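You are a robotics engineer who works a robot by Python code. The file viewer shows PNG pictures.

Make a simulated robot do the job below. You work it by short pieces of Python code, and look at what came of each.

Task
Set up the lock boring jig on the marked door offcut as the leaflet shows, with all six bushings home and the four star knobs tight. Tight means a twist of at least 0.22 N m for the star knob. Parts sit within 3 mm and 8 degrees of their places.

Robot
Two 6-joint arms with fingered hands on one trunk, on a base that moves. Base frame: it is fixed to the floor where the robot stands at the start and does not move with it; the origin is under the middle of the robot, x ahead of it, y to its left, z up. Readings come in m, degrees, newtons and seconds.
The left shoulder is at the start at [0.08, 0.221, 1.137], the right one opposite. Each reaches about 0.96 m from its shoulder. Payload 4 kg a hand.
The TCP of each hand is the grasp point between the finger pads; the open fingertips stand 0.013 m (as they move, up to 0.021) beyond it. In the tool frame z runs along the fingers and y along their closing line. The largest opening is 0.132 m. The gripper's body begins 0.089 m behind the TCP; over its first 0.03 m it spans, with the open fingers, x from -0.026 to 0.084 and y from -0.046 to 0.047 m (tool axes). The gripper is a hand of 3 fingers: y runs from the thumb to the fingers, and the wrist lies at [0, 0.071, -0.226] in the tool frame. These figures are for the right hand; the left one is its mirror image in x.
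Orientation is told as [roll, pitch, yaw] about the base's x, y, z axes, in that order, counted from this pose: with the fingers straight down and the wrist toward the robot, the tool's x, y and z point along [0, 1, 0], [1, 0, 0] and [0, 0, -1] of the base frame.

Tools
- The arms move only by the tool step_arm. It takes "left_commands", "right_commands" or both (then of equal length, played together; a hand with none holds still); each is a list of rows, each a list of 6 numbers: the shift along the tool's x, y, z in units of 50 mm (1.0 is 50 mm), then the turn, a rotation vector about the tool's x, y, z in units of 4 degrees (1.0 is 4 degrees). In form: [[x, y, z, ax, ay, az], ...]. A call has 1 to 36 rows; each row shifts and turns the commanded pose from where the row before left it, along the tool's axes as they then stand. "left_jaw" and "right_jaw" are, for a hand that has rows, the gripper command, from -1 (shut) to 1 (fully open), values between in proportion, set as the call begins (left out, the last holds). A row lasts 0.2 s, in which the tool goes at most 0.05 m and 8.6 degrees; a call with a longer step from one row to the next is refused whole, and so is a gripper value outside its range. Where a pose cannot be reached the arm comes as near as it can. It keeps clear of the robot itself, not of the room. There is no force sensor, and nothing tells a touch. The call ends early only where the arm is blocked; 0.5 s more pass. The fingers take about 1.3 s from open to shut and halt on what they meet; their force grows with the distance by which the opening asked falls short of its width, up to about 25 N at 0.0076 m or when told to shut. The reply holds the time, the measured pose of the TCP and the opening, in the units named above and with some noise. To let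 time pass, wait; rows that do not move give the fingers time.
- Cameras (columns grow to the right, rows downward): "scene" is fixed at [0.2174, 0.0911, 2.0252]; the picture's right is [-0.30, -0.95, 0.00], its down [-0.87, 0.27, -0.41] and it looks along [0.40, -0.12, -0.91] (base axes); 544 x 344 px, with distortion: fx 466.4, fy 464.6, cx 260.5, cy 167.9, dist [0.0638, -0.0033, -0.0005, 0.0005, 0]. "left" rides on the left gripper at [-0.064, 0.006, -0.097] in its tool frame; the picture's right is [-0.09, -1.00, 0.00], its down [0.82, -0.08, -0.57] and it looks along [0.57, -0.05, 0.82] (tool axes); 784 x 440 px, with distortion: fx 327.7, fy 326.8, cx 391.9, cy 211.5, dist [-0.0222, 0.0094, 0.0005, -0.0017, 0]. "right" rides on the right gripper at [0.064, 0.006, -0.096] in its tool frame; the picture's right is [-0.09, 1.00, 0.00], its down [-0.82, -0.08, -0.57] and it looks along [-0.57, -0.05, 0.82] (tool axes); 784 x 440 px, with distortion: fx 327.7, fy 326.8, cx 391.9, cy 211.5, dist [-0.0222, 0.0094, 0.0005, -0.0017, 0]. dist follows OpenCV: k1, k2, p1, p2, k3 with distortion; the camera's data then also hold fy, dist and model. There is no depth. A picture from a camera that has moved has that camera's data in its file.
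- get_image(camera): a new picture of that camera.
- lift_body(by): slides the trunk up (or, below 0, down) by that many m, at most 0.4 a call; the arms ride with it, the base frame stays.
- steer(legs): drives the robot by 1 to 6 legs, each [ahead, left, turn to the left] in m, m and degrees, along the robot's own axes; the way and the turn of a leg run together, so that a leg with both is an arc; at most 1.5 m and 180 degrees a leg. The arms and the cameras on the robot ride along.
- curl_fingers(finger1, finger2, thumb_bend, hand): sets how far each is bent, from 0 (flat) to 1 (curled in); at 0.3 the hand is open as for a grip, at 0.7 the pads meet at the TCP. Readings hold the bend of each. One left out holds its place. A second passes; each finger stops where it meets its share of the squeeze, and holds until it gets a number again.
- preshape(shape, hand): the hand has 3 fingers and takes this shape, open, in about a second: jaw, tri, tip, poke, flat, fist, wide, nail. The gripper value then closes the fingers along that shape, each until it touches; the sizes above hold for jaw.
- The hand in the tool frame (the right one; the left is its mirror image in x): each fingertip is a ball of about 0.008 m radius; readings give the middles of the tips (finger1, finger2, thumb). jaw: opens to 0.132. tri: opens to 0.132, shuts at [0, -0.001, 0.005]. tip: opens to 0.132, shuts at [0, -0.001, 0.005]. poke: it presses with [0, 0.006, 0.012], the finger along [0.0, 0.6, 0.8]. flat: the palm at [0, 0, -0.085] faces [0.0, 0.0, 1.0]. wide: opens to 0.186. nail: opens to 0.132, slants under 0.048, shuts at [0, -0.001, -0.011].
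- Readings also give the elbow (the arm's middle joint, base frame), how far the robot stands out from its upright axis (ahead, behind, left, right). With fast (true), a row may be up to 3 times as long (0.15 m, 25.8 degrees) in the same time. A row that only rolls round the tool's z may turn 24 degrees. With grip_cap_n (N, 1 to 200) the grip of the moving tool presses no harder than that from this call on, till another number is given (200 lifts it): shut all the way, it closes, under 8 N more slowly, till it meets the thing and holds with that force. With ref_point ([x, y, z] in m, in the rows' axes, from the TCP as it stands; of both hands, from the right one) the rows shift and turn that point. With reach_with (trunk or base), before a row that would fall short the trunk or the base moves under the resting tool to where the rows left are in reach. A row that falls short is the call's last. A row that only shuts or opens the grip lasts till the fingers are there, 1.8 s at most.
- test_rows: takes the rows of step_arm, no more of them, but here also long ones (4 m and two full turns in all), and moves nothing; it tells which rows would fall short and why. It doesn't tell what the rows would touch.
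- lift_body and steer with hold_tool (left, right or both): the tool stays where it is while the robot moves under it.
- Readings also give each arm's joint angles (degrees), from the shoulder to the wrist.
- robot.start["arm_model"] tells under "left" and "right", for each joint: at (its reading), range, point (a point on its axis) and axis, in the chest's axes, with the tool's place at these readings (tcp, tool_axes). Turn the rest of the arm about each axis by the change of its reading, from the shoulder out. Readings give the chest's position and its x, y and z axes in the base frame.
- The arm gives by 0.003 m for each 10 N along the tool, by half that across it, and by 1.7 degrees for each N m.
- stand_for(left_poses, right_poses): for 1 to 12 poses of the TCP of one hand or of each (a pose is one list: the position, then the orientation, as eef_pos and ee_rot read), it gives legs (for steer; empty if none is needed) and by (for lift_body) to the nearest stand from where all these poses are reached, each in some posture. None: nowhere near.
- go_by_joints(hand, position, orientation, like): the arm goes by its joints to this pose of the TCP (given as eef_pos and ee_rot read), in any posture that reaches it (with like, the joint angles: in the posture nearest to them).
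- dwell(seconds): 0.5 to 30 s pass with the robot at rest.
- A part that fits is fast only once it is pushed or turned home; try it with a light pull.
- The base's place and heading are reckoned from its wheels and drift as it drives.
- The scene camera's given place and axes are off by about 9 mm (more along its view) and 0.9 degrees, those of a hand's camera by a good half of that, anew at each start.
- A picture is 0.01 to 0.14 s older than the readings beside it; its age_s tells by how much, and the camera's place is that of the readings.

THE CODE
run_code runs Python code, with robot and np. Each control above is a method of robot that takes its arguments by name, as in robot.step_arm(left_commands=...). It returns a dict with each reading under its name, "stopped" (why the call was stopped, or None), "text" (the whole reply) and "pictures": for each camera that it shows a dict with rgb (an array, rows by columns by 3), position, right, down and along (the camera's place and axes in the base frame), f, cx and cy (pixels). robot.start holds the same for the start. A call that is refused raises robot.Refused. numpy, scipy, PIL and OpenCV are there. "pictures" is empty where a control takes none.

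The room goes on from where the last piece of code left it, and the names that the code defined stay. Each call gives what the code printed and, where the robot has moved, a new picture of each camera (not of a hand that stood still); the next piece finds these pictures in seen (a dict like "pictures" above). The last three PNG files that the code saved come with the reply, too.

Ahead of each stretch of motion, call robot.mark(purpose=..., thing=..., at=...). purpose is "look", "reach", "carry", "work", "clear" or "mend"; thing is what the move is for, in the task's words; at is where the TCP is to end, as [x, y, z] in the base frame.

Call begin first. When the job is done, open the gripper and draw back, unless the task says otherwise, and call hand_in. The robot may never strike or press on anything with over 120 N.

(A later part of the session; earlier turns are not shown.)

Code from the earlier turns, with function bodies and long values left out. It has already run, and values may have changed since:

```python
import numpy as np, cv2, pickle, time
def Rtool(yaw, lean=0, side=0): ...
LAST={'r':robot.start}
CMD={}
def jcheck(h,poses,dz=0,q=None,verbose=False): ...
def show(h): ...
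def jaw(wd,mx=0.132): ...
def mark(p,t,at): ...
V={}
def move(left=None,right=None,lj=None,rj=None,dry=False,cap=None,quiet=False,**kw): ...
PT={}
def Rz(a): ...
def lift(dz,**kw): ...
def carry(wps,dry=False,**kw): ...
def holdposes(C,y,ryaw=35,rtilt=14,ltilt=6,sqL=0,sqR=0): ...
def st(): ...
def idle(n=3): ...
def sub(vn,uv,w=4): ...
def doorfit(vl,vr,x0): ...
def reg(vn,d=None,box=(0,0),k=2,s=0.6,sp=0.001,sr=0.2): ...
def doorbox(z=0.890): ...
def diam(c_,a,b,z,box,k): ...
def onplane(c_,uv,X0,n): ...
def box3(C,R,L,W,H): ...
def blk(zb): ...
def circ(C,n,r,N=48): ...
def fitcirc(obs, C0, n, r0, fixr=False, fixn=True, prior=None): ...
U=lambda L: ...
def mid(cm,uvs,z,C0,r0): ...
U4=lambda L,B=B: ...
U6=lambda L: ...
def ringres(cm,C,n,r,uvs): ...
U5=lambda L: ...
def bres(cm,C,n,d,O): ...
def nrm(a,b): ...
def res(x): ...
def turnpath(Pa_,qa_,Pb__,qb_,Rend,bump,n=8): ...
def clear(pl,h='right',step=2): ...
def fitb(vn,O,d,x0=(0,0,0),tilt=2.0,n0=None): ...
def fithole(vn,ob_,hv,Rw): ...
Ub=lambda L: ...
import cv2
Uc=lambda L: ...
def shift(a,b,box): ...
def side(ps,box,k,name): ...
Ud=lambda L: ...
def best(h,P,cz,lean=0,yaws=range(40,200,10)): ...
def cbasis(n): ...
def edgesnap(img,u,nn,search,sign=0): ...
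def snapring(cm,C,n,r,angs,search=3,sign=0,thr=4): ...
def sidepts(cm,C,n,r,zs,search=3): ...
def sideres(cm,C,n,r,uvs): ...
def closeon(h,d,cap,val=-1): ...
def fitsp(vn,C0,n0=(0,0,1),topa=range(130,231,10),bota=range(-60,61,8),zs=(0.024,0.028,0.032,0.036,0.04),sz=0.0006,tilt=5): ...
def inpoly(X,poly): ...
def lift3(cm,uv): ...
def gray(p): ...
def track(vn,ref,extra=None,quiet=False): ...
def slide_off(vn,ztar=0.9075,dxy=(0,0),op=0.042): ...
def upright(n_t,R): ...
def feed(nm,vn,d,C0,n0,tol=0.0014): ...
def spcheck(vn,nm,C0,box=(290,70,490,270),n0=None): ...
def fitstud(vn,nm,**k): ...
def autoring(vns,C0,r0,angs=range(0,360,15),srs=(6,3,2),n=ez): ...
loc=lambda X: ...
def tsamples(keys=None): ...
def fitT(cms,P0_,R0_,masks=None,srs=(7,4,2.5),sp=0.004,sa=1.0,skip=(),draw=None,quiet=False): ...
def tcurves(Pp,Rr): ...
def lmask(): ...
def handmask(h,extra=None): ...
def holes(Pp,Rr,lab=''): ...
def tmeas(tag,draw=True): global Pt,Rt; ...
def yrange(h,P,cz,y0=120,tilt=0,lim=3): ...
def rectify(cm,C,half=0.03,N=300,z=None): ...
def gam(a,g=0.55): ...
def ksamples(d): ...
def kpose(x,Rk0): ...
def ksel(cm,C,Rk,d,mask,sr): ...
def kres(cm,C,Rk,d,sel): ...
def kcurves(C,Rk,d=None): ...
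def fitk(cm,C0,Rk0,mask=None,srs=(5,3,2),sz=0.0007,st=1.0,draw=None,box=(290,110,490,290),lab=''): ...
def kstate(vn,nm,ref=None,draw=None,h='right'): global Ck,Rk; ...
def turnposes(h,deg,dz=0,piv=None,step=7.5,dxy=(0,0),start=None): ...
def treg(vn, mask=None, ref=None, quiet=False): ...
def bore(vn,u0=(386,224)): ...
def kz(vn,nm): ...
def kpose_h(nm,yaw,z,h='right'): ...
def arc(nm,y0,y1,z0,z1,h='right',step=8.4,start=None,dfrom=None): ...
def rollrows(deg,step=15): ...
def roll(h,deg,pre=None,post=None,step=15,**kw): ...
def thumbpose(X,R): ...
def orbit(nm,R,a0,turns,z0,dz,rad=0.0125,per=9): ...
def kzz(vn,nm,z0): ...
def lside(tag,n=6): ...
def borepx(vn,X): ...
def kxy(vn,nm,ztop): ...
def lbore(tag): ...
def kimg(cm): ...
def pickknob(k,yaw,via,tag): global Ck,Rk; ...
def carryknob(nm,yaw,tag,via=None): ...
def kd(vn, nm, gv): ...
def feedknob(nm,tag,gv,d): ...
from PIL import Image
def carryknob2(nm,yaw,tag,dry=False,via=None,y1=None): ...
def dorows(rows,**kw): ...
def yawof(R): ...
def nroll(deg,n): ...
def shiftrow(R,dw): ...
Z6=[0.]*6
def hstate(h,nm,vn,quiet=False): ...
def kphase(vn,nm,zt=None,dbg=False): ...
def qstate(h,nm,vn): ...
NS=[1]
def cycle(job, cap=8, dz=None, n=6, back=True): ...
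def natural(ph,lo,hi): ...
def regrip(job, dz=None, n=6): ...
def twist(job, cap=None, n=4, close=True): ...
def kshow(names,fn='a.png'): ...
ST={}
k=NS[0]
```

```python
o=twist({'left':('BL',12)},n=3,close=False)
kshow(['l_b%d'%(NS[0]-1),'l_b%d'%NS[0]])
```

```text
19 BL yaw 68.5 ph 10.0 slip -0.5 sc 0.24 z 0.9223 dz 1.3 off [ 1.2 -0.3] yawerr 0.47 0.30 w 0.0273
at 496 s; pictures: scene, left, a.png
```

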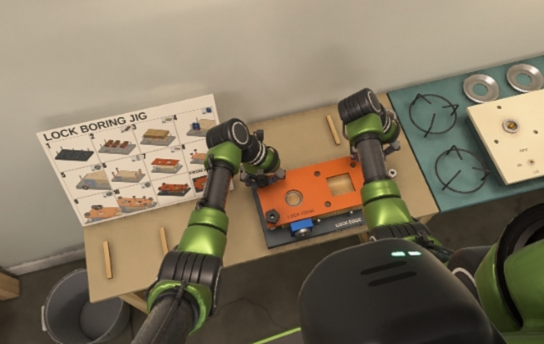

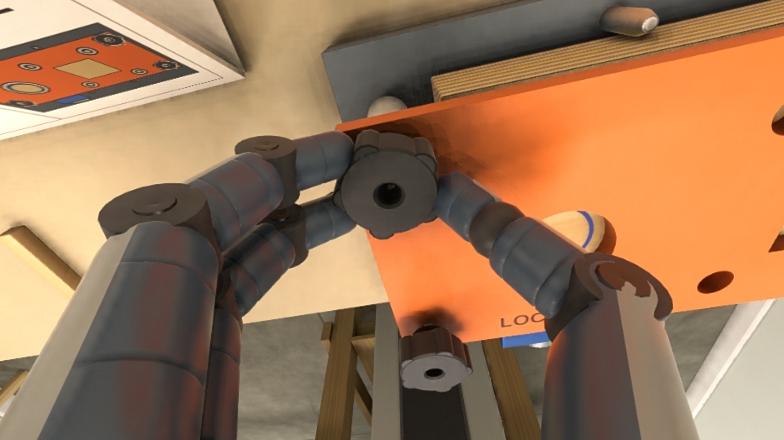

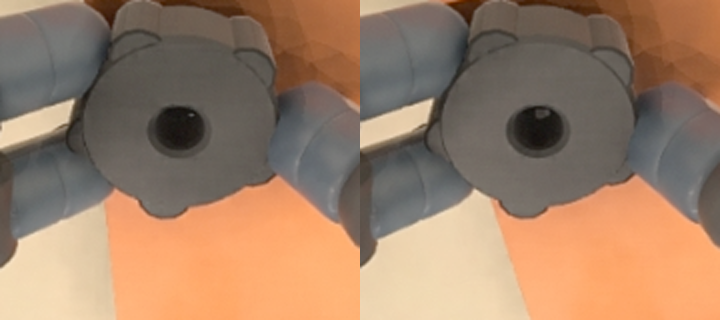

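```python
dorows({'right':nroll(110-yawof(CMD['right'][1]),4),'left':nroll(-8,3)+[Z6]})
NS[0]+=1
for h,nm in(('right','BR'),('left','BL')):
    b=qstate(h,nm,h[0]+'_b%d'%NS[0]);print(nm,'dph',b['ph']-ST[h]['ph'],{k:np.round(v,4).tolist() for k,v in b.items()});ST[h]=b
dorows({'right':[Z6]+nroll(-8,3),'left':[Z6]*4},right_jaw=-1,left_jaw=jaw(0.05),grip_cap_n=20)
NS[0]+=1
for h,nm in(('right','BR'),('left','BL')):
    b=qstate(h,nm,h[0]+'_b%d'%NS[0]);print(nm,'dph',b['ph']-ST[h]['ph'],{k:np.round(v,4).tolist() for k,v in b.items()});ST[h]=b
k=NS[0];kshow(['r_b%d'%(k-1),'r_b%d'%k,'l_b%d'%(k-1),'l_b%d'%k])
```

```text
BR dph 0.5 {'ph': 46.0, 'z': 0.9233, 'sc': 0.3, 'off': [-0.5249, 0.4255], 'dz': 2.02, 'ye': 0.3962, 'yr': 0.5, 'w': 0.0511}
BL dph -7.5 {'ph': 2.5, 'z': 0.9224, 'sc': 0.28, 'off': [1.3538, -0.384], 'dz': 1.5582, 'ye': 0.4064, 'yr': 0.3, 'w': 0.0272}
BR dph -0.5 {'ph': 45.5, 'z': 0.9237, 'sc': 0.28, 'off': [0.3988, 0.3325], 'dz': 3.0896, 'ye': 1.1089, 'yr': 1.2, 'w': 0.0287}
BL dph 0.0 {'ph': 2.5, 'z': 0.9224, 'sc': 0.18, 'off': [1.4901, 0.0166], 'dz': 1.1987, 'ye': -0.2021, 'yr': -0.3, 'w': 0.051}
at 500 s; pictures: scene, right, left, a.png
```

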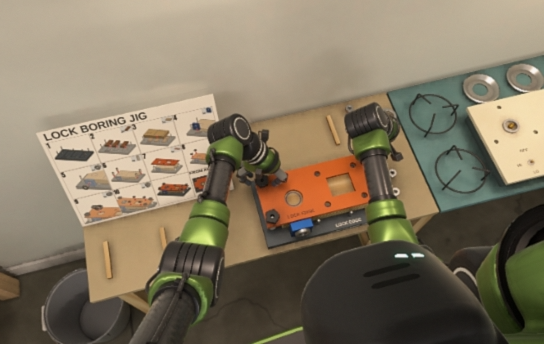

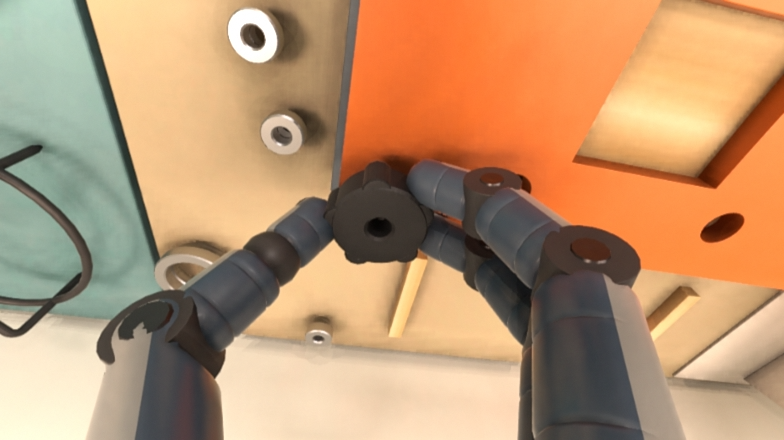

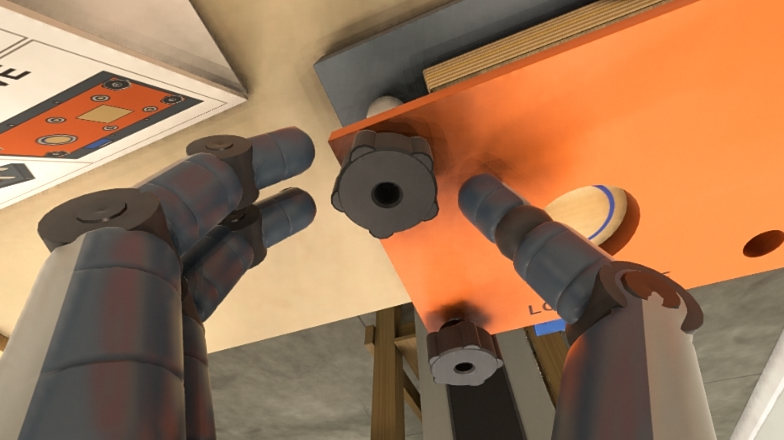

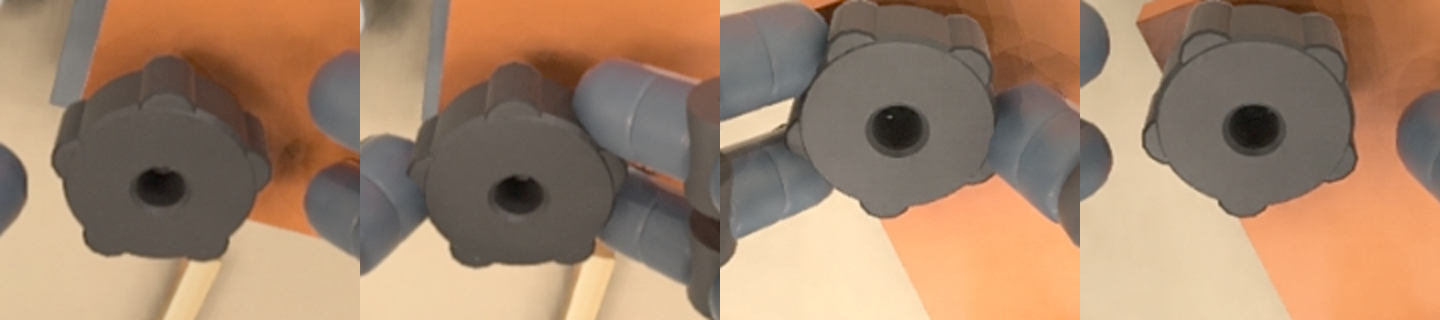

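```python
dorows({'left':[Z6]+nroll(-14,3),'right':[Z6]*4},left_jaw=-1,right_jaw=jaw(0.05),grip_cap_n=20)
NS[0]+=1
for h,nm in(('right','BR'),('left','BL')):
    b=qstate(h,nm,h[0]+'_b%d'%NS[0]);print(nm,'dph',b['ph']-ST[h]['ph'],{k:np.round(v,4).tolist() for k,v in b.items()});ST[h]=b
k=NS[0];kshow(['r_b%d'%(k-1),'r_b%d'%k,'l_b%d'%(k-1),'l_b%d'%k])
for cz in (1.57,1.58,1.586):
    print(cz,yrange('right',PT['stFR']*[1,1,0]+[0,0,0.924],cz,y0=100,lim=2),yrange('left',PT['stFL']*[1,1,0]+[0,0,0.924],cz,y0=100,lim=2))
```

```text
BR dph 0.5 {'ph': 46.0, 'z': 0.9235, 'sc': 0.28, 'off': [0.2355, 0.0866], 'dz': 2.1708, 'ye': 0.622, 'yr': 0.6, 'w': 0.0502}
BL dph 68.0 {'ph': 70.5, 'z': 0.9222, 'sc': 0.24, 'off': [2.6383, -0.1918], 'dz': 1.1175, 'ye': 0.316, 'yr': 0.3, 'w': 0.0305}
1.57 [(34, [16, 8, 80, 148, 112, 124]), (136, [20, -9, 98, 161, 53, 30])] [(-5, [-35, 28, 50, 21, -113, 32]), (133, [-38, 4, 83, 8, -49, 168])]
1.58 [(28, [17, 9, 76, 150, 113, 130]), (136, [20, -9, 96, 161, 51, 31])] [(-23, [-37, 31, 43, 10, -113, 15]), (133, [-38, 5, 81, 8, -47, 168])]
1.586 [(28, [17, 9, 75, 151, 112, 131]), (136, [20, -9, 95, 160, 50, 31])] [(-200, [-43, 5, 79, -19, -49, -149]), (133, [-38, 5, 80, 8, -46, 167])]
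at 503 s; pictures: scene, right, left, a.png
```

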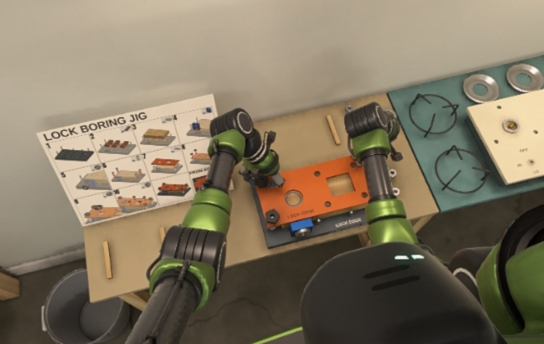

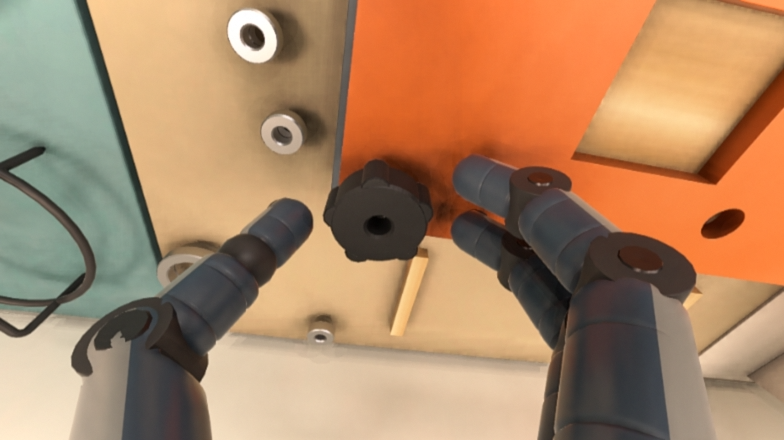

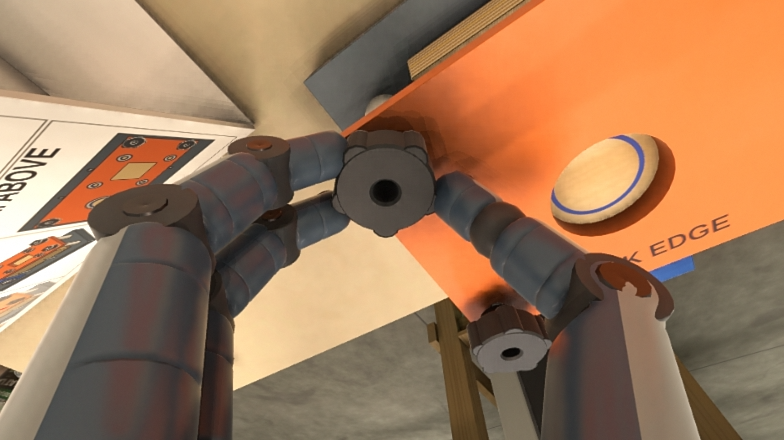

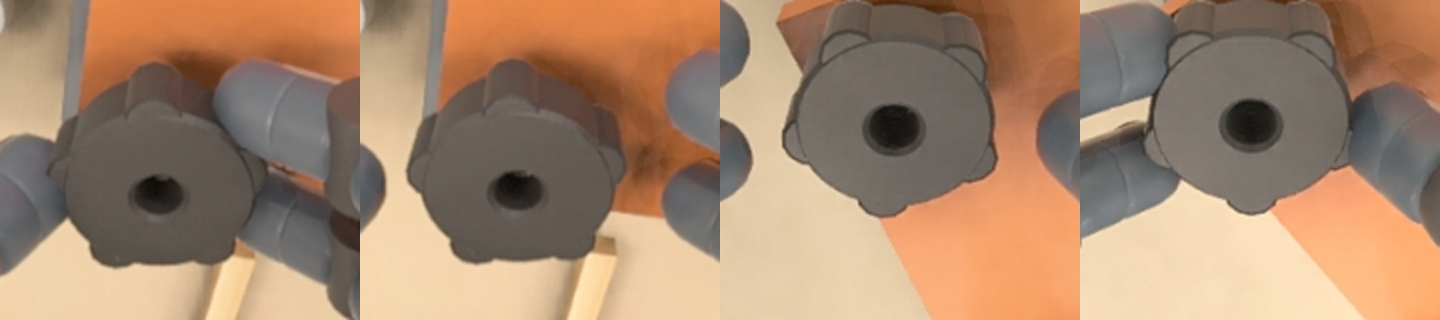

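```python
mark('work','star knob',CMD['right'][0])
dorows({'right':[Z6]+nroll(-12,3),'left':[Z6]*4},right_jaw=-1,left_jaw=jaw(0.05),grip_cap_n=25)
NS[0]+=1
for h,nm in(('right','BR'),('left','BL')):
    b=qstate(h,nm,h[0]+'_b%d'%NS[0]);print(nm,'dph',b['ph']-ST[h]['ph'],{k:np.round(v,4).tolist() for k,v in b.items()});ST[h]=b
k=NS[0];kshow(['r_b%d'%(k-1),'r_b%d'%k,'l_b%d'%(k-1),'l_b%d'%k])
```

```text
BR dph -4.0 {'ph': 42.0, 'z': 0.9222, 'sc': 0.27, 'off': [1.733, 0.2901], 'dz': 1.6151, 'ye': 1.3684, 'yr': 1.6, 'w': 0.0293}
BL dph 0.5 {'ph': 71.0, 'z': 0.9221, 'sc': 0.17, 'off': [2.1186, 0.4276], 'dz': 0.7308, 'ye': -0.565, 'yr': -0.5, 'w': 0.0508}
at 505 s; pictures: scene, right, left, a.png
```

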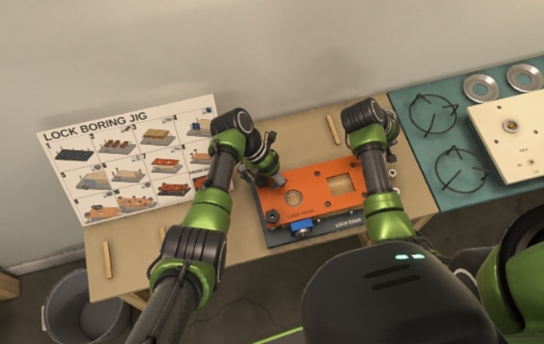

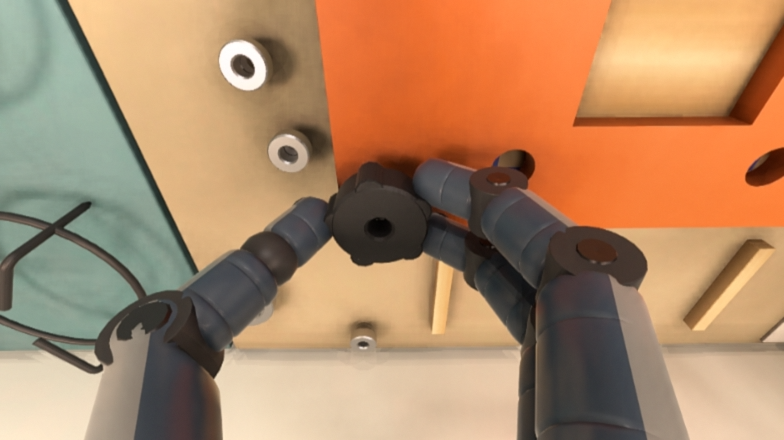

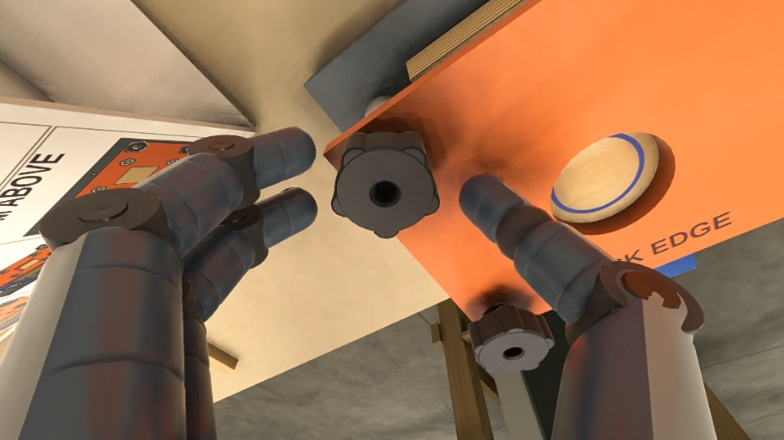

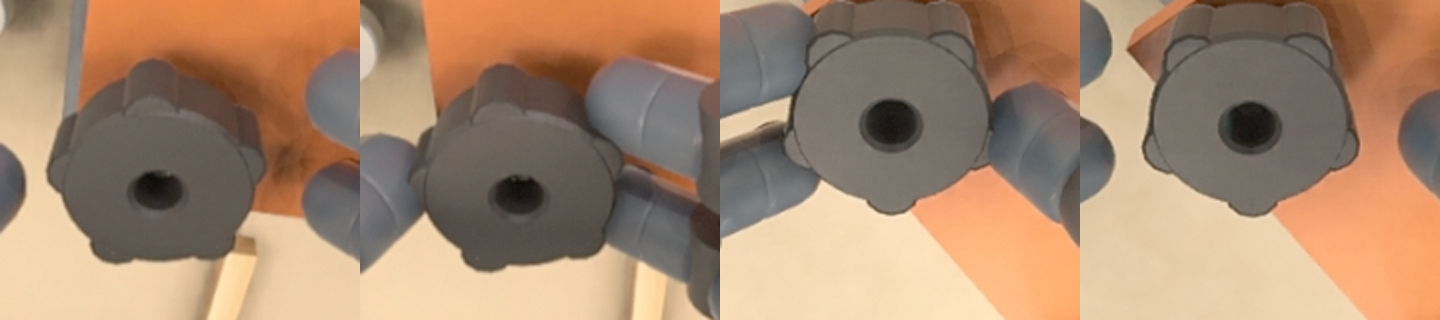

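```python
phFL=kphase('r_k2k','FL',0.927);print(phFL)
yL=natural(phFL[0],0,131);print(yL)
mark('clear','star knob',CMD['right'][0]+[0,0,0.036])
dorows({'right':[Z6]},right_jaw=jaw(0.05))
b=qstate('right','BR','r_x');print(b['ph'],b['ye'],b['yr'])
lift(0.036)
tR=PT['stFR']*[1,1,0]+[-0.0013,-0.0015,0.926];tL=PT['stFL']*[1,1,0]+[-0.001,-0.0007,0.926]
wR=[(tR+[0.01,0,0.033],Rtool(130)),(tR+[0,0,0.02],Rtool(134),0.02),(tR,Rtool(134),0.008)]
wL=[(tL+[0.01,0,0.033],Rtool(yL-4)),(tL+[0,0,0.02],Rtool(yL),0.02),(tL,Rtool(yL),0.008)]
move(right=wR,left=wL,blend=0.012,dry=True)
```

```text
(np.float64(44.0), np.float64(0.9277134055824439), np.float64(0.28))
109.5
42.5 0.3519018267175502 0.5999999999999943
left t 507.0 P [ 0.6711 -0.051   0.9571] rpy [0.0, 0.1, 46.3] w 0.0508 err mm [ 1.6 -1.   1.5] deg [-0.1  0.1 -0.2] q [-26.5, 37.0, 0.0, 39.4, 37.9, -90.1, 67.9] chest [0.1231, 0.0385, 1.5794]
right t 507.0 P [ 0.6527 -0.3494  0.9561] rpy [0.5, -0.2, 90.6] w 0.0505 err mm [ 1.1  1.2 -0.5] deg [0.2 0.5 0.6] q [12.1, 13.1, 0.0, 76.7, 140.9, 82.0, 80.0] chest [0.1231, 0.0385, 1.5794]
left rows 13 margin,step,q (np.float64(25.8), np.float64(8.1), array([-34.6,   6.1,   0. ,  80.3,  27.3, -55.4, 134.7]))
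right rows 13 margin,step,q (np.float64(4.2), np.float64(6.8), array([ 20.3,  -9. ,   0. ,  96.8, 159.3,  52.5,  33.1]))
every row is in reach
left fingertips at the last pose, as now bent (base frame): [[0.567, -0.009, 0.924], [0.544, -0.017, 0.924], [0.578, -0.076, 0.925]]
right fingertips at the last pose, as now bent (base frame): [[0.517, -0.328, 0.921], [0.534, -0.312, 0.921], [0.573, -0.368, 0.922]]
at 507 s; pictures: scene, right, left
```

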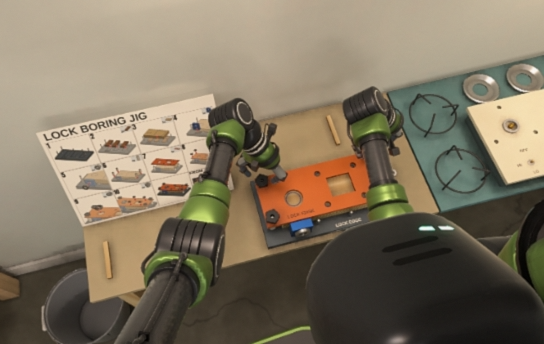

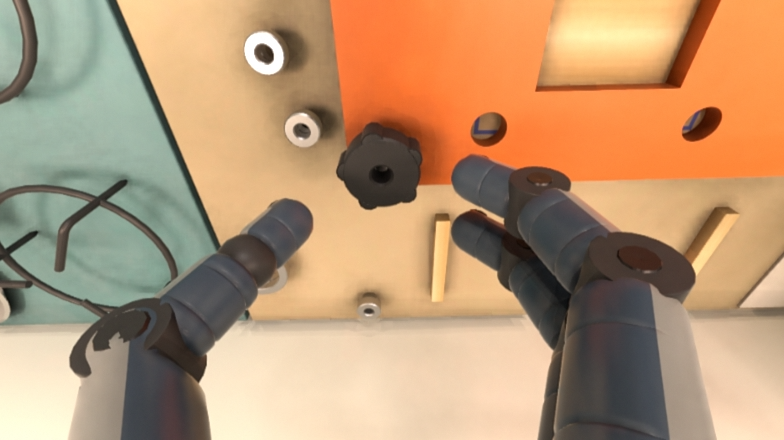

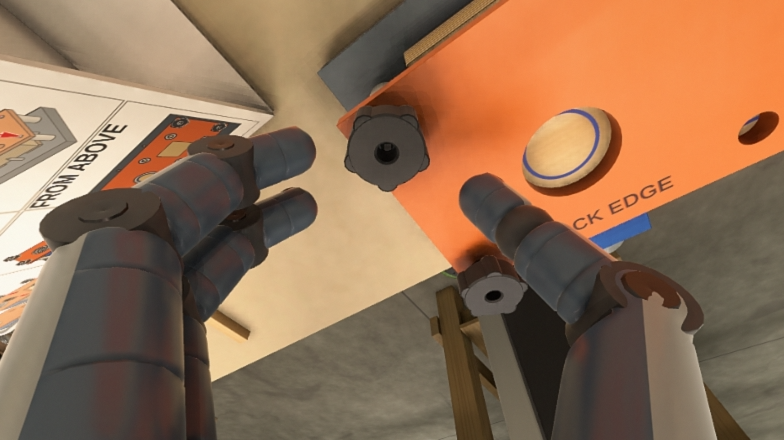

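```python
mark('reach','star knob',tR)
move(right=wR,left=wL,blend=0.012,rj=jaw(0.048),lj=jaw(0.048))
NS[0]+=1
for h,nm in(('right','FR'),('left','FL')):
    b=qstate(h,nm,h[0]+'_a%d'%NS[0]);print(nm,{k:np.round(v,4).tolist() for k,v in b.items()});ST[h]=b
print(robot.test_rows(right_commands=nroll(-104,7),left_commands=nroll(-124,7))['text'])
for h,dg in(('right',-104),('left',-124)):
    P,R=CMD[h];print(jcheck(h,[(P,Rz(a)@R) for a in np.linspace(0,dg,15)]))
```

```text
left t 510.1 P [ 0.5652 -0.0431  0.929 ] rpy [0.3, 0.2, 109.1] w 0.048 err mm [-1.4  1.1  3. ] deg [-0.3  0.2 -0.4] q [-34.3, 6.0, 0.0, 81.0, 27.6, -56.2, 134.3] chest [0.1202, 0.0395, 1.5801]
right t 510.1 P [ 0.5484 -0.3429  0.9264] rpy [0.2, -0.5, 134.4] w 0.0482 err mm [0.3 1.3 0.4] deg [0.2 0.5 0.4] q [20.3, -8.6, 0.0, 96.7, 159.8, 53.1, 32.4] chest [0.1202, 0.0395, 1.5801]
FR {'ph': 63.0, 'z': 0.9265, 'sc': 0.29, 'off': [-0.3935, 0.5522], 'dz': -0.2488, 'ye': 0.3673, 'yr': 0.4, 'w': 0.0482}
FL {'ph': 43.5, 'z': 0.9265, 'sc': 0.21, 'off': [1.365, -0.195], 'dz': -0.4718, 'ye': -0.2865, 'yr': -0.4, 'w': 0.048}
every row is in reach
left fingertips at the last pose, as now bent (base frame): [[0.594, -0.064, 0.924], [0.6, -0.04, 0.924], [0.535, -0.036, 0.925]]
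right fingertips at the last pose, as now bent (base frame): [[0.57, -0.317, 0.921], [0.583, -0.338, 0.921], [0.521, -0.36, 0.922]]
(np.float64(2.7), np.float64(10.0), array([ 17.1,   8.5,   0. ,  77.2, 149.3, 112.3, 127.8]))
(np.float64(2.7), np.float64(10.4), array([ -36.3,   30.4,    0. ,   44.7,   15.1, -112.3,   22.8]))
at 510 s; pictures: scene, right, left
```

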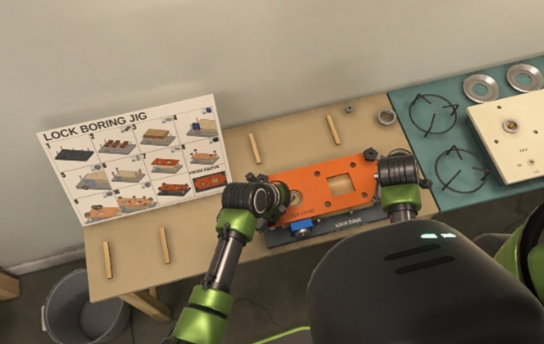

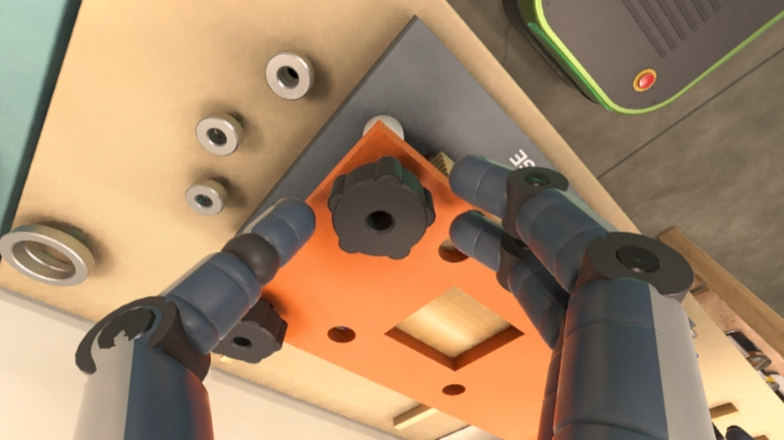

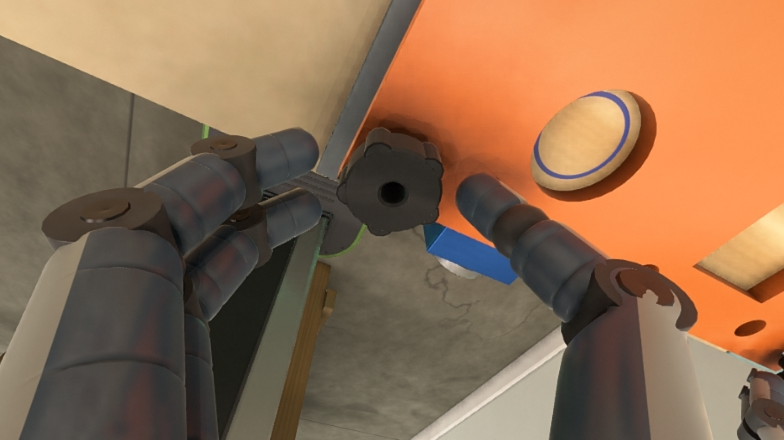

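```python
TOT={'FR':324.,'FL':50.}
o=twist({'right':('FR',104),'left':('FL',124)},cap=10,n=7)
TOT['FR']+=104-o['right'];TOT['FL']+=124-o['left']
def cyc2(job,cap=10,n=7,corr=None):
    # job: {hand:(knob,start yaw,stroke)}
    corr=corr or {}
    rows={h:[Z6]+nroll(job[h][1]-yawof(CMD[h][1]),n) for h in job}
    if corr:
        for h in job: rows[h].append(shiftrow(Rtool(job[h][1]),corr.get(h,[0,0,0])))
    dorows(rows,**{h+'_jaw':jaw(0.047) for h in job});NS[0]+=1;k=NS[0]
    a={h:qstate(h,job[h][0],h[0]+'_a%d'%k) for h in job}
    dorows({h:[Z6]+nroll(-job[h][2],n) for h in job},grip_cap_n=cap,**{h+'_jaw':-1 for h in job})
    b={h:qstate(h,job[h][0],h[0]+'_b%d'%k) for h in job};nc={}
    for h in job:
        nm=job[h][0];sl=(b[h]['ph']-ST[h]['ph']+job[h][2]+22)%72-22;TOT[nm]+=job[h][2]-sl;ST[h]=b[h]
        print(k,nm,'t',LAST['r']['time'],'ph',a[h]['ph'],b[h]['ph'],'slip %.1f'%sl,'tot',TOT[nm],'sc',a[h]['sc'],b[h]['sc'],'z %.4f %.4f'%(a[h]['z'],b[h]['z']),'dz %.1f %.1f'%(a[h]['dz'],b[h]['dz']),'off',a[h]['off'].round(1),b[h]['off'].round(1),'yawerr %.2f %.2f'%(b[h]['ye'],b[h]['yr']),'w',b[h]['w'])
        dzm=(a[h]['dz']+b[h]['dz'])/2;om=(a[h]['off']+b[h]['off'])/2
        if dzm<0.7 or np.linalg.norm(om)>1.3: nc[h]=np.r_[om*0.7,min(dzm-1.9,0)]/1000
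    return nc
jobF={'right':('FR',134,104),'left':('FL',129.5,144)}
nc={'right':[0,0,-0.0016],'left':[0.0006,0,-0.002]}
for i in range(3): nc=cyc2(jobF,corr=nc)
print(nc)
```

```text
25 FR yaw 30.0 ph 38.0 slip 7.0 sc 0.27 z 0.9258 dz -0.2 off [ 0.2 -0.6] yawerr 0.44 0.40 w 0.0264
25 FL yaw -14.5 ph 66.0 slip 2.5 sc 0.24 z 0.9275 dz -1.0 off [-0.6 -0.7] yawerr -0.18 -0.30 w 0.0276
26 FR t 519.6 ph 35.0 19.5 slip 13.5 tot 511.5 sc 0.26 0.24 z 0.9262 0.9256 dz 1.3 1.8 off [-0.7  0.7] [ 0.9 -0.6] yawerr 0.39 0.40 w 0.0297
26 FL t 519.6 ph 62.5 65.5 slip -0.5 tot 316.0 sc 0.32 0.22 z 0.9269 0.9271 dz 1.1 1.4 off [0.1 0.4] [ 0.7 -0.9] yawerr -0.01 -0.20 w 0.0264
27 FR t 525.7 ph 17.5 58.5 slip -1.0 tot 616.5 sc 0.25 0.26 z 0.9259 0.9250 dz 0.6 0.7 off [-1.1  0.5] [1.5 0.1] yawerr 0.72 0.70 w 0.0304
27 FL t 525.7 ph 64.5 66.5 slip 1.0 tot 459.0 sc 0.33 0.19 z 0.9265 0.9269 dz -0.0 0.7 off [-0.1 -0.1] [ 1.4 -0.5] yawerr 0.06 0.00 w 0.026
28 FR t 532.1 ph 57.0 28.5 slip 2.0 tot 718.5 sc 0.26 0.26 z 0.9255 0.9248 dz 1.6 1.9 off [-0.4  0.7] [ 0.9 -0.3] yawerr 0.52 0.60 w 0.0273
28 FL t 532.1 ph 65.5 67.0 slip 0.5 tot 602.5 sc 0.32 0.21 z 0.9263 0.9260 dz 1.1 1.4 off [-0.   0.8] [ 1.2 -0.4] yawerr -0.24 -0.30 w 0.0251
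{}
at 532 s; pictures: scene, right, left
```

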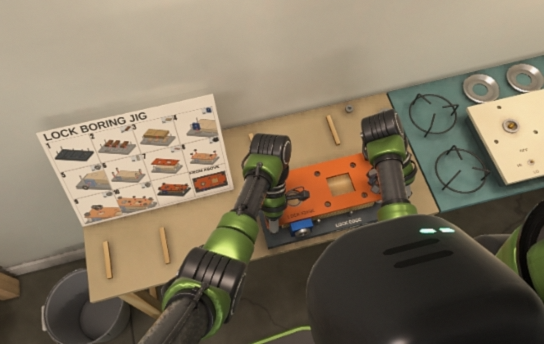

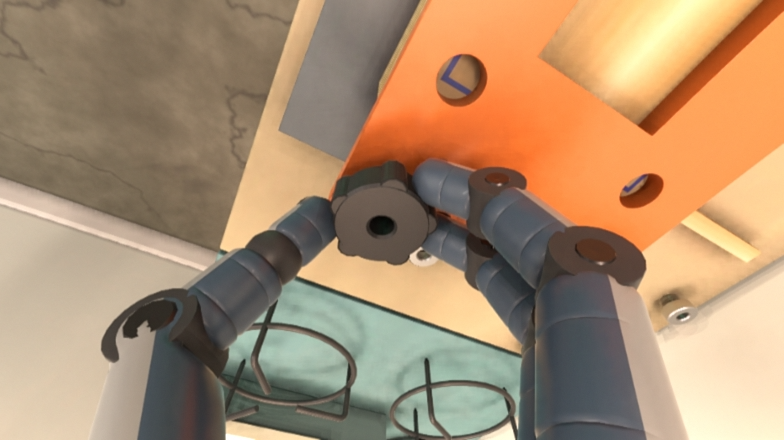

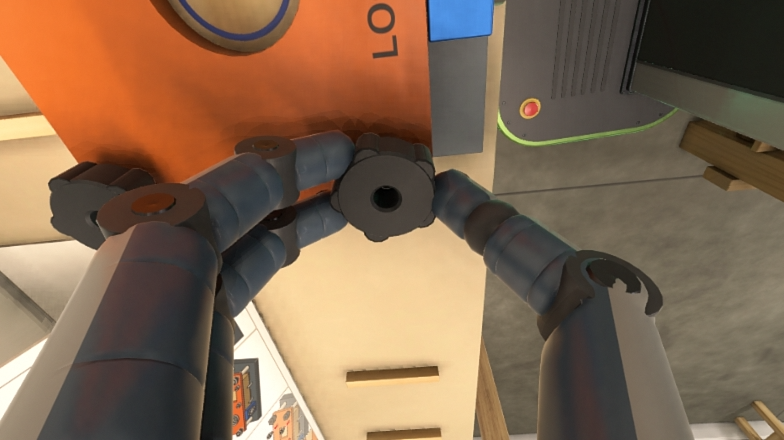

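```python
for i in range(6):
    nc=cyc2(jobF,corr=nc)
    if ST['right']['ye']>1.0 or ST['left']['ye']>0.4: break
print(nc)
k=NS[0];kshow(['r_b%d'%(k-1),'r_b%d'%k,'l_b%d'%(k-1),'l_b%d'%k])
```

```text
29 FR t 538.3 ph 26.5 71.0 slip 2.5 tot 820.0 sc 0.25 0.25 z 0.9252 0.9244 dz 1.5 1.9 off [-0.4  0.2] [ 1.2 -0.5] yawerr 0.48 0.40 w 0.0316
29 FL t 538.3 ph 66.0 67.5 slip 0.5 tot 746.0 sc 0.34 0.2 z 0.9256 0.9256 dz 0.1 1.3 off [-0.5 -0.2] [ 1.1 -0.5] yawerr -0.02 -0.20 w 0.0274
30 FR t 544.8 ph 69.5 39.5 slip 0.5 tot 923.5 sc 0.27 0.26 z 0.9247 0.9243 dz 0.4 1.0 off [-0.6  0.7] [ 1.2 -0.2] yawerr 0.34 0.30 w 0.0269
30 FL t 544.8 ph 66.0 67.5 slip 0.0 tot 890.0 sc 0.32 0.21 z 0.9246 0.9253 dz 0.2 0.4 off [-1.1 -0.4] [ 1.2 -0.3] yawerr -0.10 -0.10 w 0.0272
31 FR t 550.6 ph 37.5 20.5 slip 13.0 tot 1014.5 sc 0.26 0.27 z 0.9244 0.9239 dz 0.8 1.8 off [-0.1  0.4] [ 0.8 -0.7] yawerr 0.58 0.50 w 0.0289
31 FL t 550.6 ph 66.0 68.5 slip 1.0 tot 1033.0 sc 0.31 0.21 z 0.9247 0.9244 dz 1.5 1.7 off [-0.6  0.7] [ 1.2 -0.3] yawerr -0.15 -0.30 w 0.027
32 FR t 556.3 ph 18.5 1.5 slip 13.0 tot 1105.5 sc 0.24 0.2 z 0.9241 0.9235 dz 1.4 2.1 off [-0.8 -0.2] [ 0.6 -0.3] yawerr 0.33 0.40 w 0.0335
32 FL t 556.3 ph 67.0 71.0 slip 2.5 tot 1174.5 sc 0.26 0.19 z 0.9238 0.9241 dz 1.3 1.5 off [0.1 0.4] [ 0.4 -0.4] yawerr -0.31 -0.40 w 0.0272
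33 FR t 562.1 ph 71.5 42.5 slip 1.0 tot 1208.5 sc 0.28 0.26 z 0.9238 0.9233 dz 1.3 1.5 off [-1.4  0.1] [1.  0.2] yawerr 0.23 0.30 w 0.0274
33 FL t 562.1 ph 70.0 71.0 slip 0.0 tot 1318.5 sc 0.27 0.19 z 0.9235 0.9234 dz 0.4 0.4 off [0.2 0.8] [ 1.1 -0. ] yawerr -0.01 -0.20 w 0.0281
34 FR t 568.5 ph 42.0 20.5 slip 10.0 tot 1302.5 sc 0.24 0.26 z 0.9236 0.9228 dz 1.6 1.4 off [-1.2  0.2] [ 0.5 -0.3] yawerr 0.25 0.30 w 0.0281
34 FL t 568.5 ph 69.0 71.0 slip 0.0 tot 1462.5 sc 0.24 0.2 z 0.9229 0.9232 dz 1.2 1.6 off [-0.4  0.1] [0.1 0. ] yawerr -0.04 -0.10 w 0.0284
{}
at 569 s; pictures: scene, left, a.png
```

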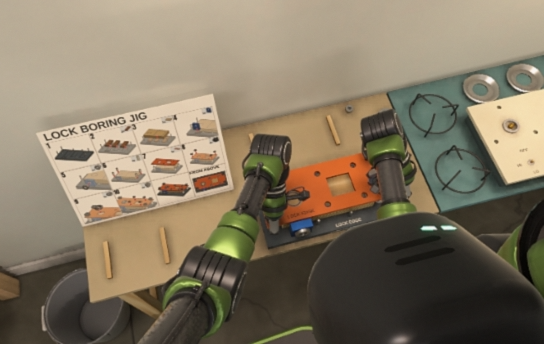

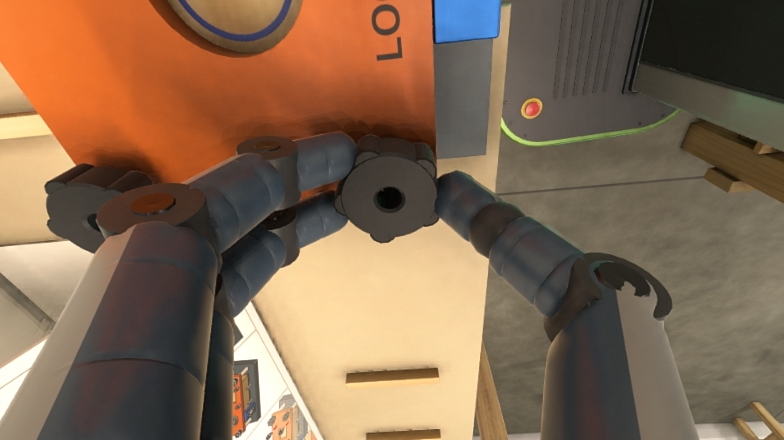

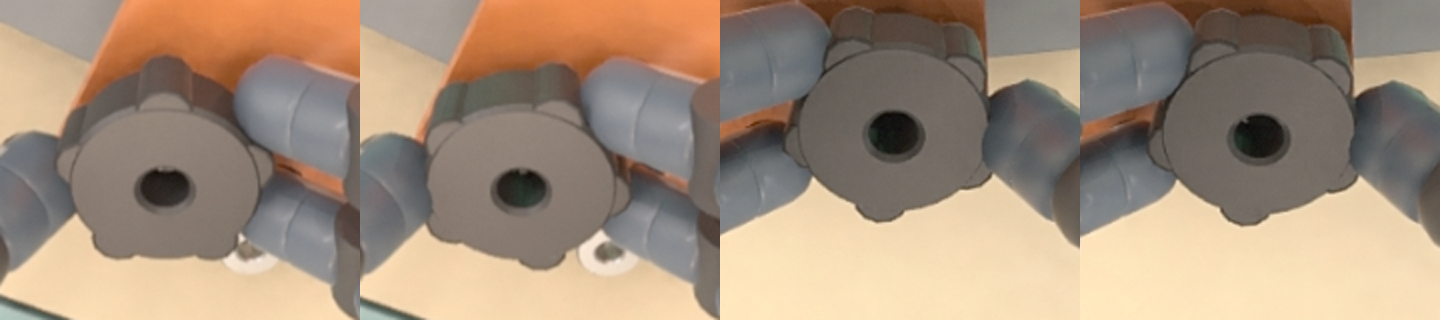

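```python
regrip({'right':('FR',86),'left':('FL',59)},n=5)
o=twist({'right':('FR',54),'left':('FL',42)},cap=20,n=5)
k=NS[0];kshow(['r_a%d'%(k-1),'r_b%d'%k,'l_a%d'%(k-1),'l_b%d'%k])
```

```text
FR open: ph 19.5 z 0.9231 dz 0.4 off [ 0.1 -0.1] yawerr 0.26 0.40
FL open: ph 9.5 z 0.9230 dz -0.2 off [-0.6 -0.6] yawerr 0.01 0.00
36 FR yaw 32.0 ph 41.0 slip 3.5 sc 0.3 z 0.9229 dz 0.9 off [ 0.7 -0.2] yawerr 0.35 0.50 w 0.028
36 FL yaw 17.0 ph 32.0 slip -7.5 sc 0.17 z 0.9247 dz 1.6 off [-0.5 -0.5] yawerr 0.14 0.00 w 0.0287
at 574 s; pictures: scene, left, a.png
```

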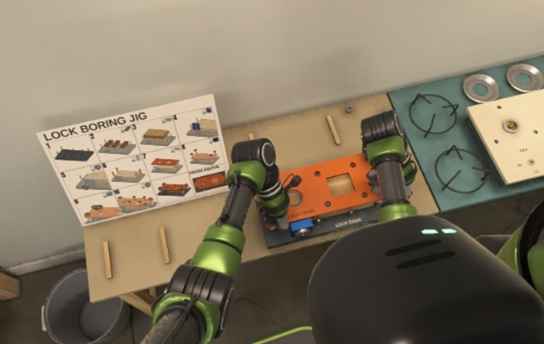

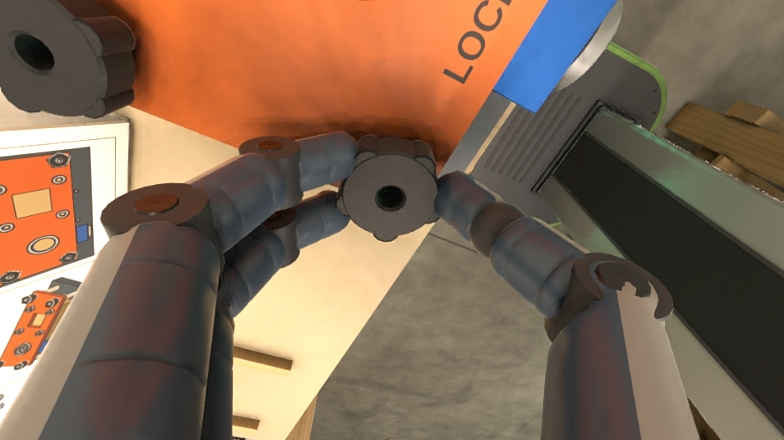

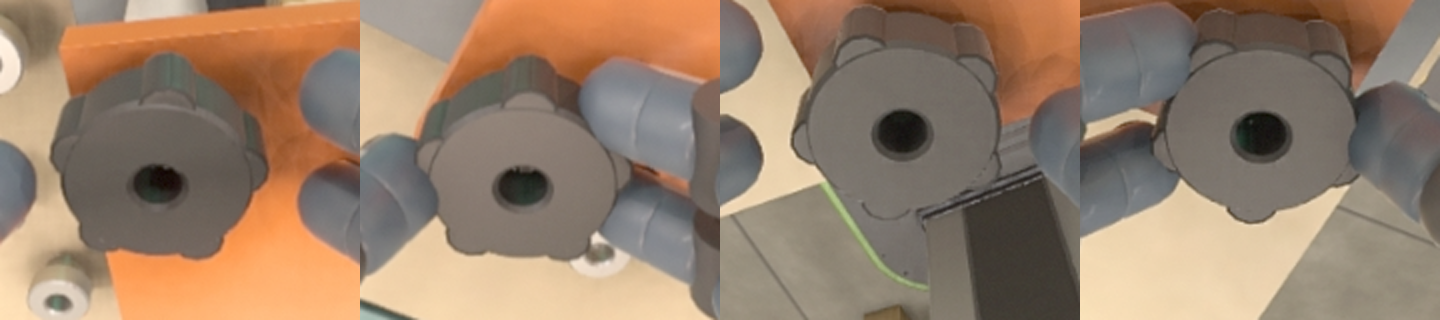

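```python
def both(rows,**kw):
    dorows(rows,**kw);NS[0]+=1
    for h in rows:
        nm=KB[h];b=qstate(h,nm,h[0]+'_b%d'%NS[0]);print(nm,'yaw %.1f'%yawof(CMD[h][1]),'dph',(b['ph']-ST[h]['ph']-8)%72-64,{k:np.round(v,4).tolist() for k,v in b.items()});ST[h]=b
KB={'right':'FR','left':'FL'}
both({'right':[Z6]+nroll(72,4),'left':[Z6]+nroll(-20,4)},right_jaw=jaw(0.047))
k=NS[0];kshow(['r_b%d'%(k-1),'r_b%d'%k,'l_b%d'%(k-1),'l_b%d'%k])
```

```text
FR yaw 104.0 dph -1.0 {'ph': 40.0, 'z': 0.923, 'sc': 0.26, 'off': [-0.3351, 0.9619], 'dz': -0.0477, 'ye': 0.6431, 'yr': 0.8, 'w': 0.0463}
FL yaw -3.0 dph -16.5 {'ph': 15.5, 'z': 0.9235, 'sc': 0.18, 'off': [-0.0389, 0.0526], 'dz': 0.816, 'ye': 0.5873, 'yr': 0.5, 'w': 0.029}
at 576 s; pictures: scene, right, left, a.png
```

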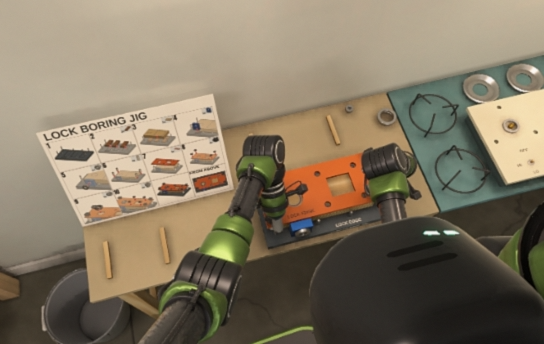

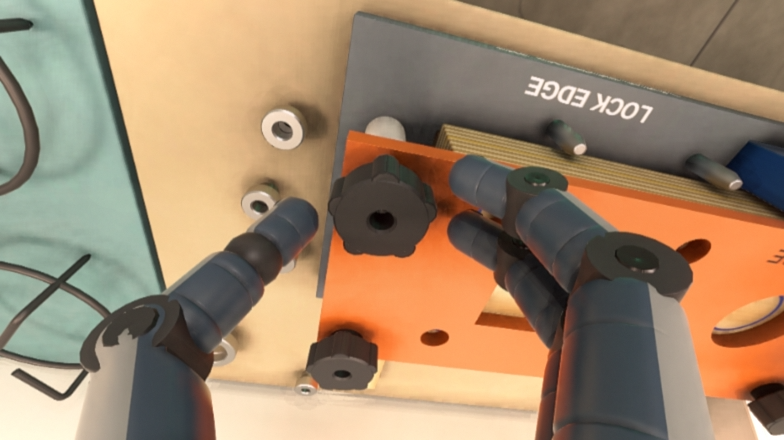

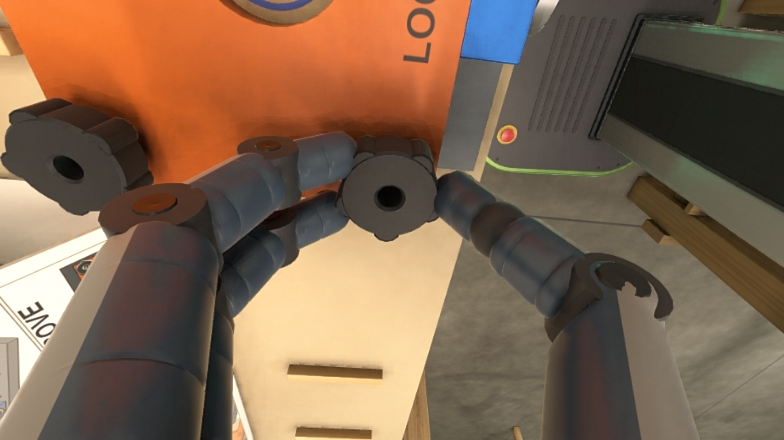

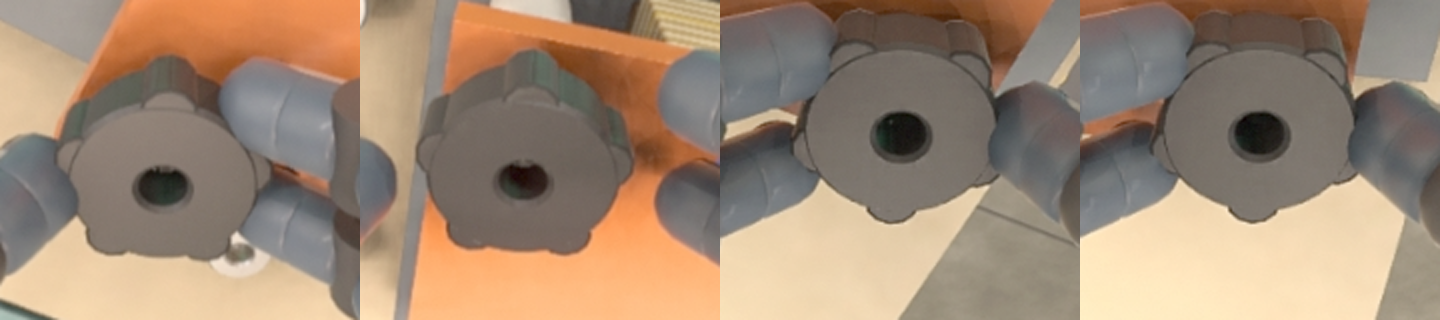

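```python
both({'right':[Z6]+nroll(-50,4),'left':[Z6]+nroll(-9,4)},right_jaw=-1,grip_cap_n=22)
k=NS[0];kshow(['r_b%d'%(k-1),'r_b%d'%k,'l_b%d'%(k-1),'l_b%d'%k])
```

```text
FR yaw 54.0 dph -49.0 {'ph': 63.0, 'z': 0.9226, 'sc': 0.38, 'off': [0.9674, 0.5713], 'dz': 1.0461, 'ye': 0.0082, 'yr': 0.4, 'w': 0.0279}
FL yaw -12.0 dph -7.0 {'ph': 8.5, 'z': 0.9234, 'sc': 0.16, 'off': [0.2393, -0.0121], 'dz': 0.633, 'ye': 0.6524, 'yr': 0.6, 'w': 0.029}
at 579 s; pictures: scene, right, left, a.png
```

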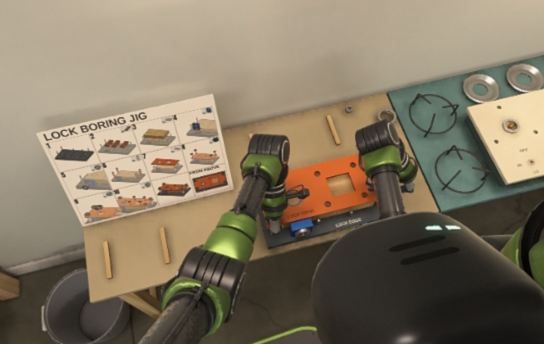

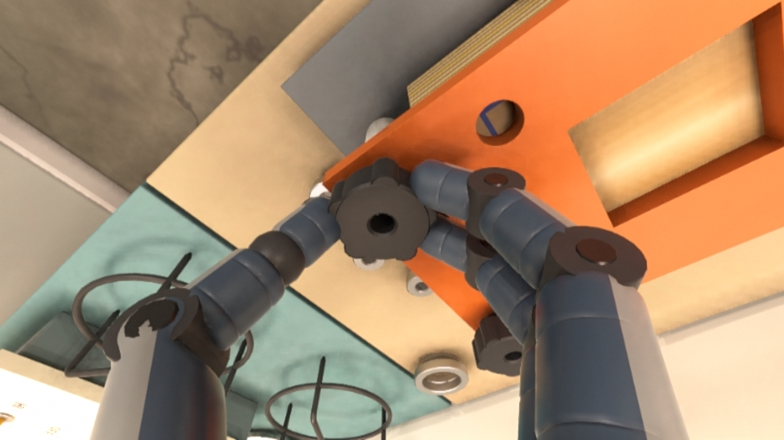

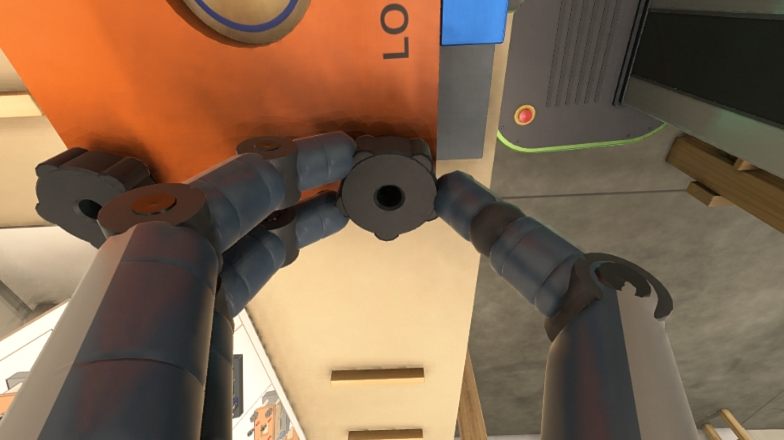

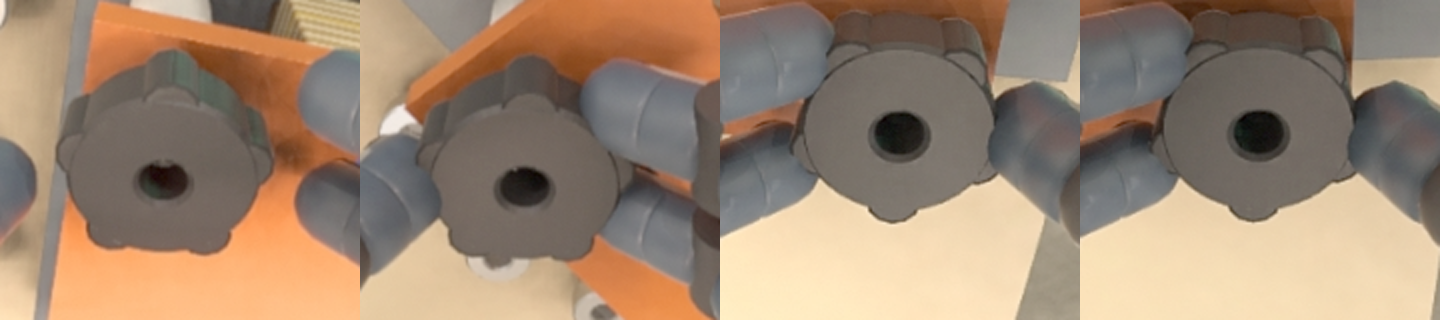

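```python
both({'right':nroll(-23,3),'left':[Z6]*3},left_jaw=jaw(0.05))
k=NS[0];kshow(['r_b%d'%(k-1),'r_b%d'%k,'l_b%d'%(k-1),'l_b%d'%k])
```

```text
FR yaw 31.0 dph -21.5 {'ph': 41.5, 'z': 0.9226, 'sc': 0.29, 'off': [0.671, -0.0258], 'dz': 1.2363, 'ye': 0.8511, 'yr': 0.9, 'w': 0.0279}
FL yaw -12.0 dph 0.0 {'ph': 8.5, 'z': 0.9232, 'sc': 0.17, 'off': [0.4378, -0.7036], 'dz': 0.9309, 'ye': -0.3315, 'yr': -0.4, 'w': 0.0506}
at 581 s; pictures: scene, right, left, a.png
```

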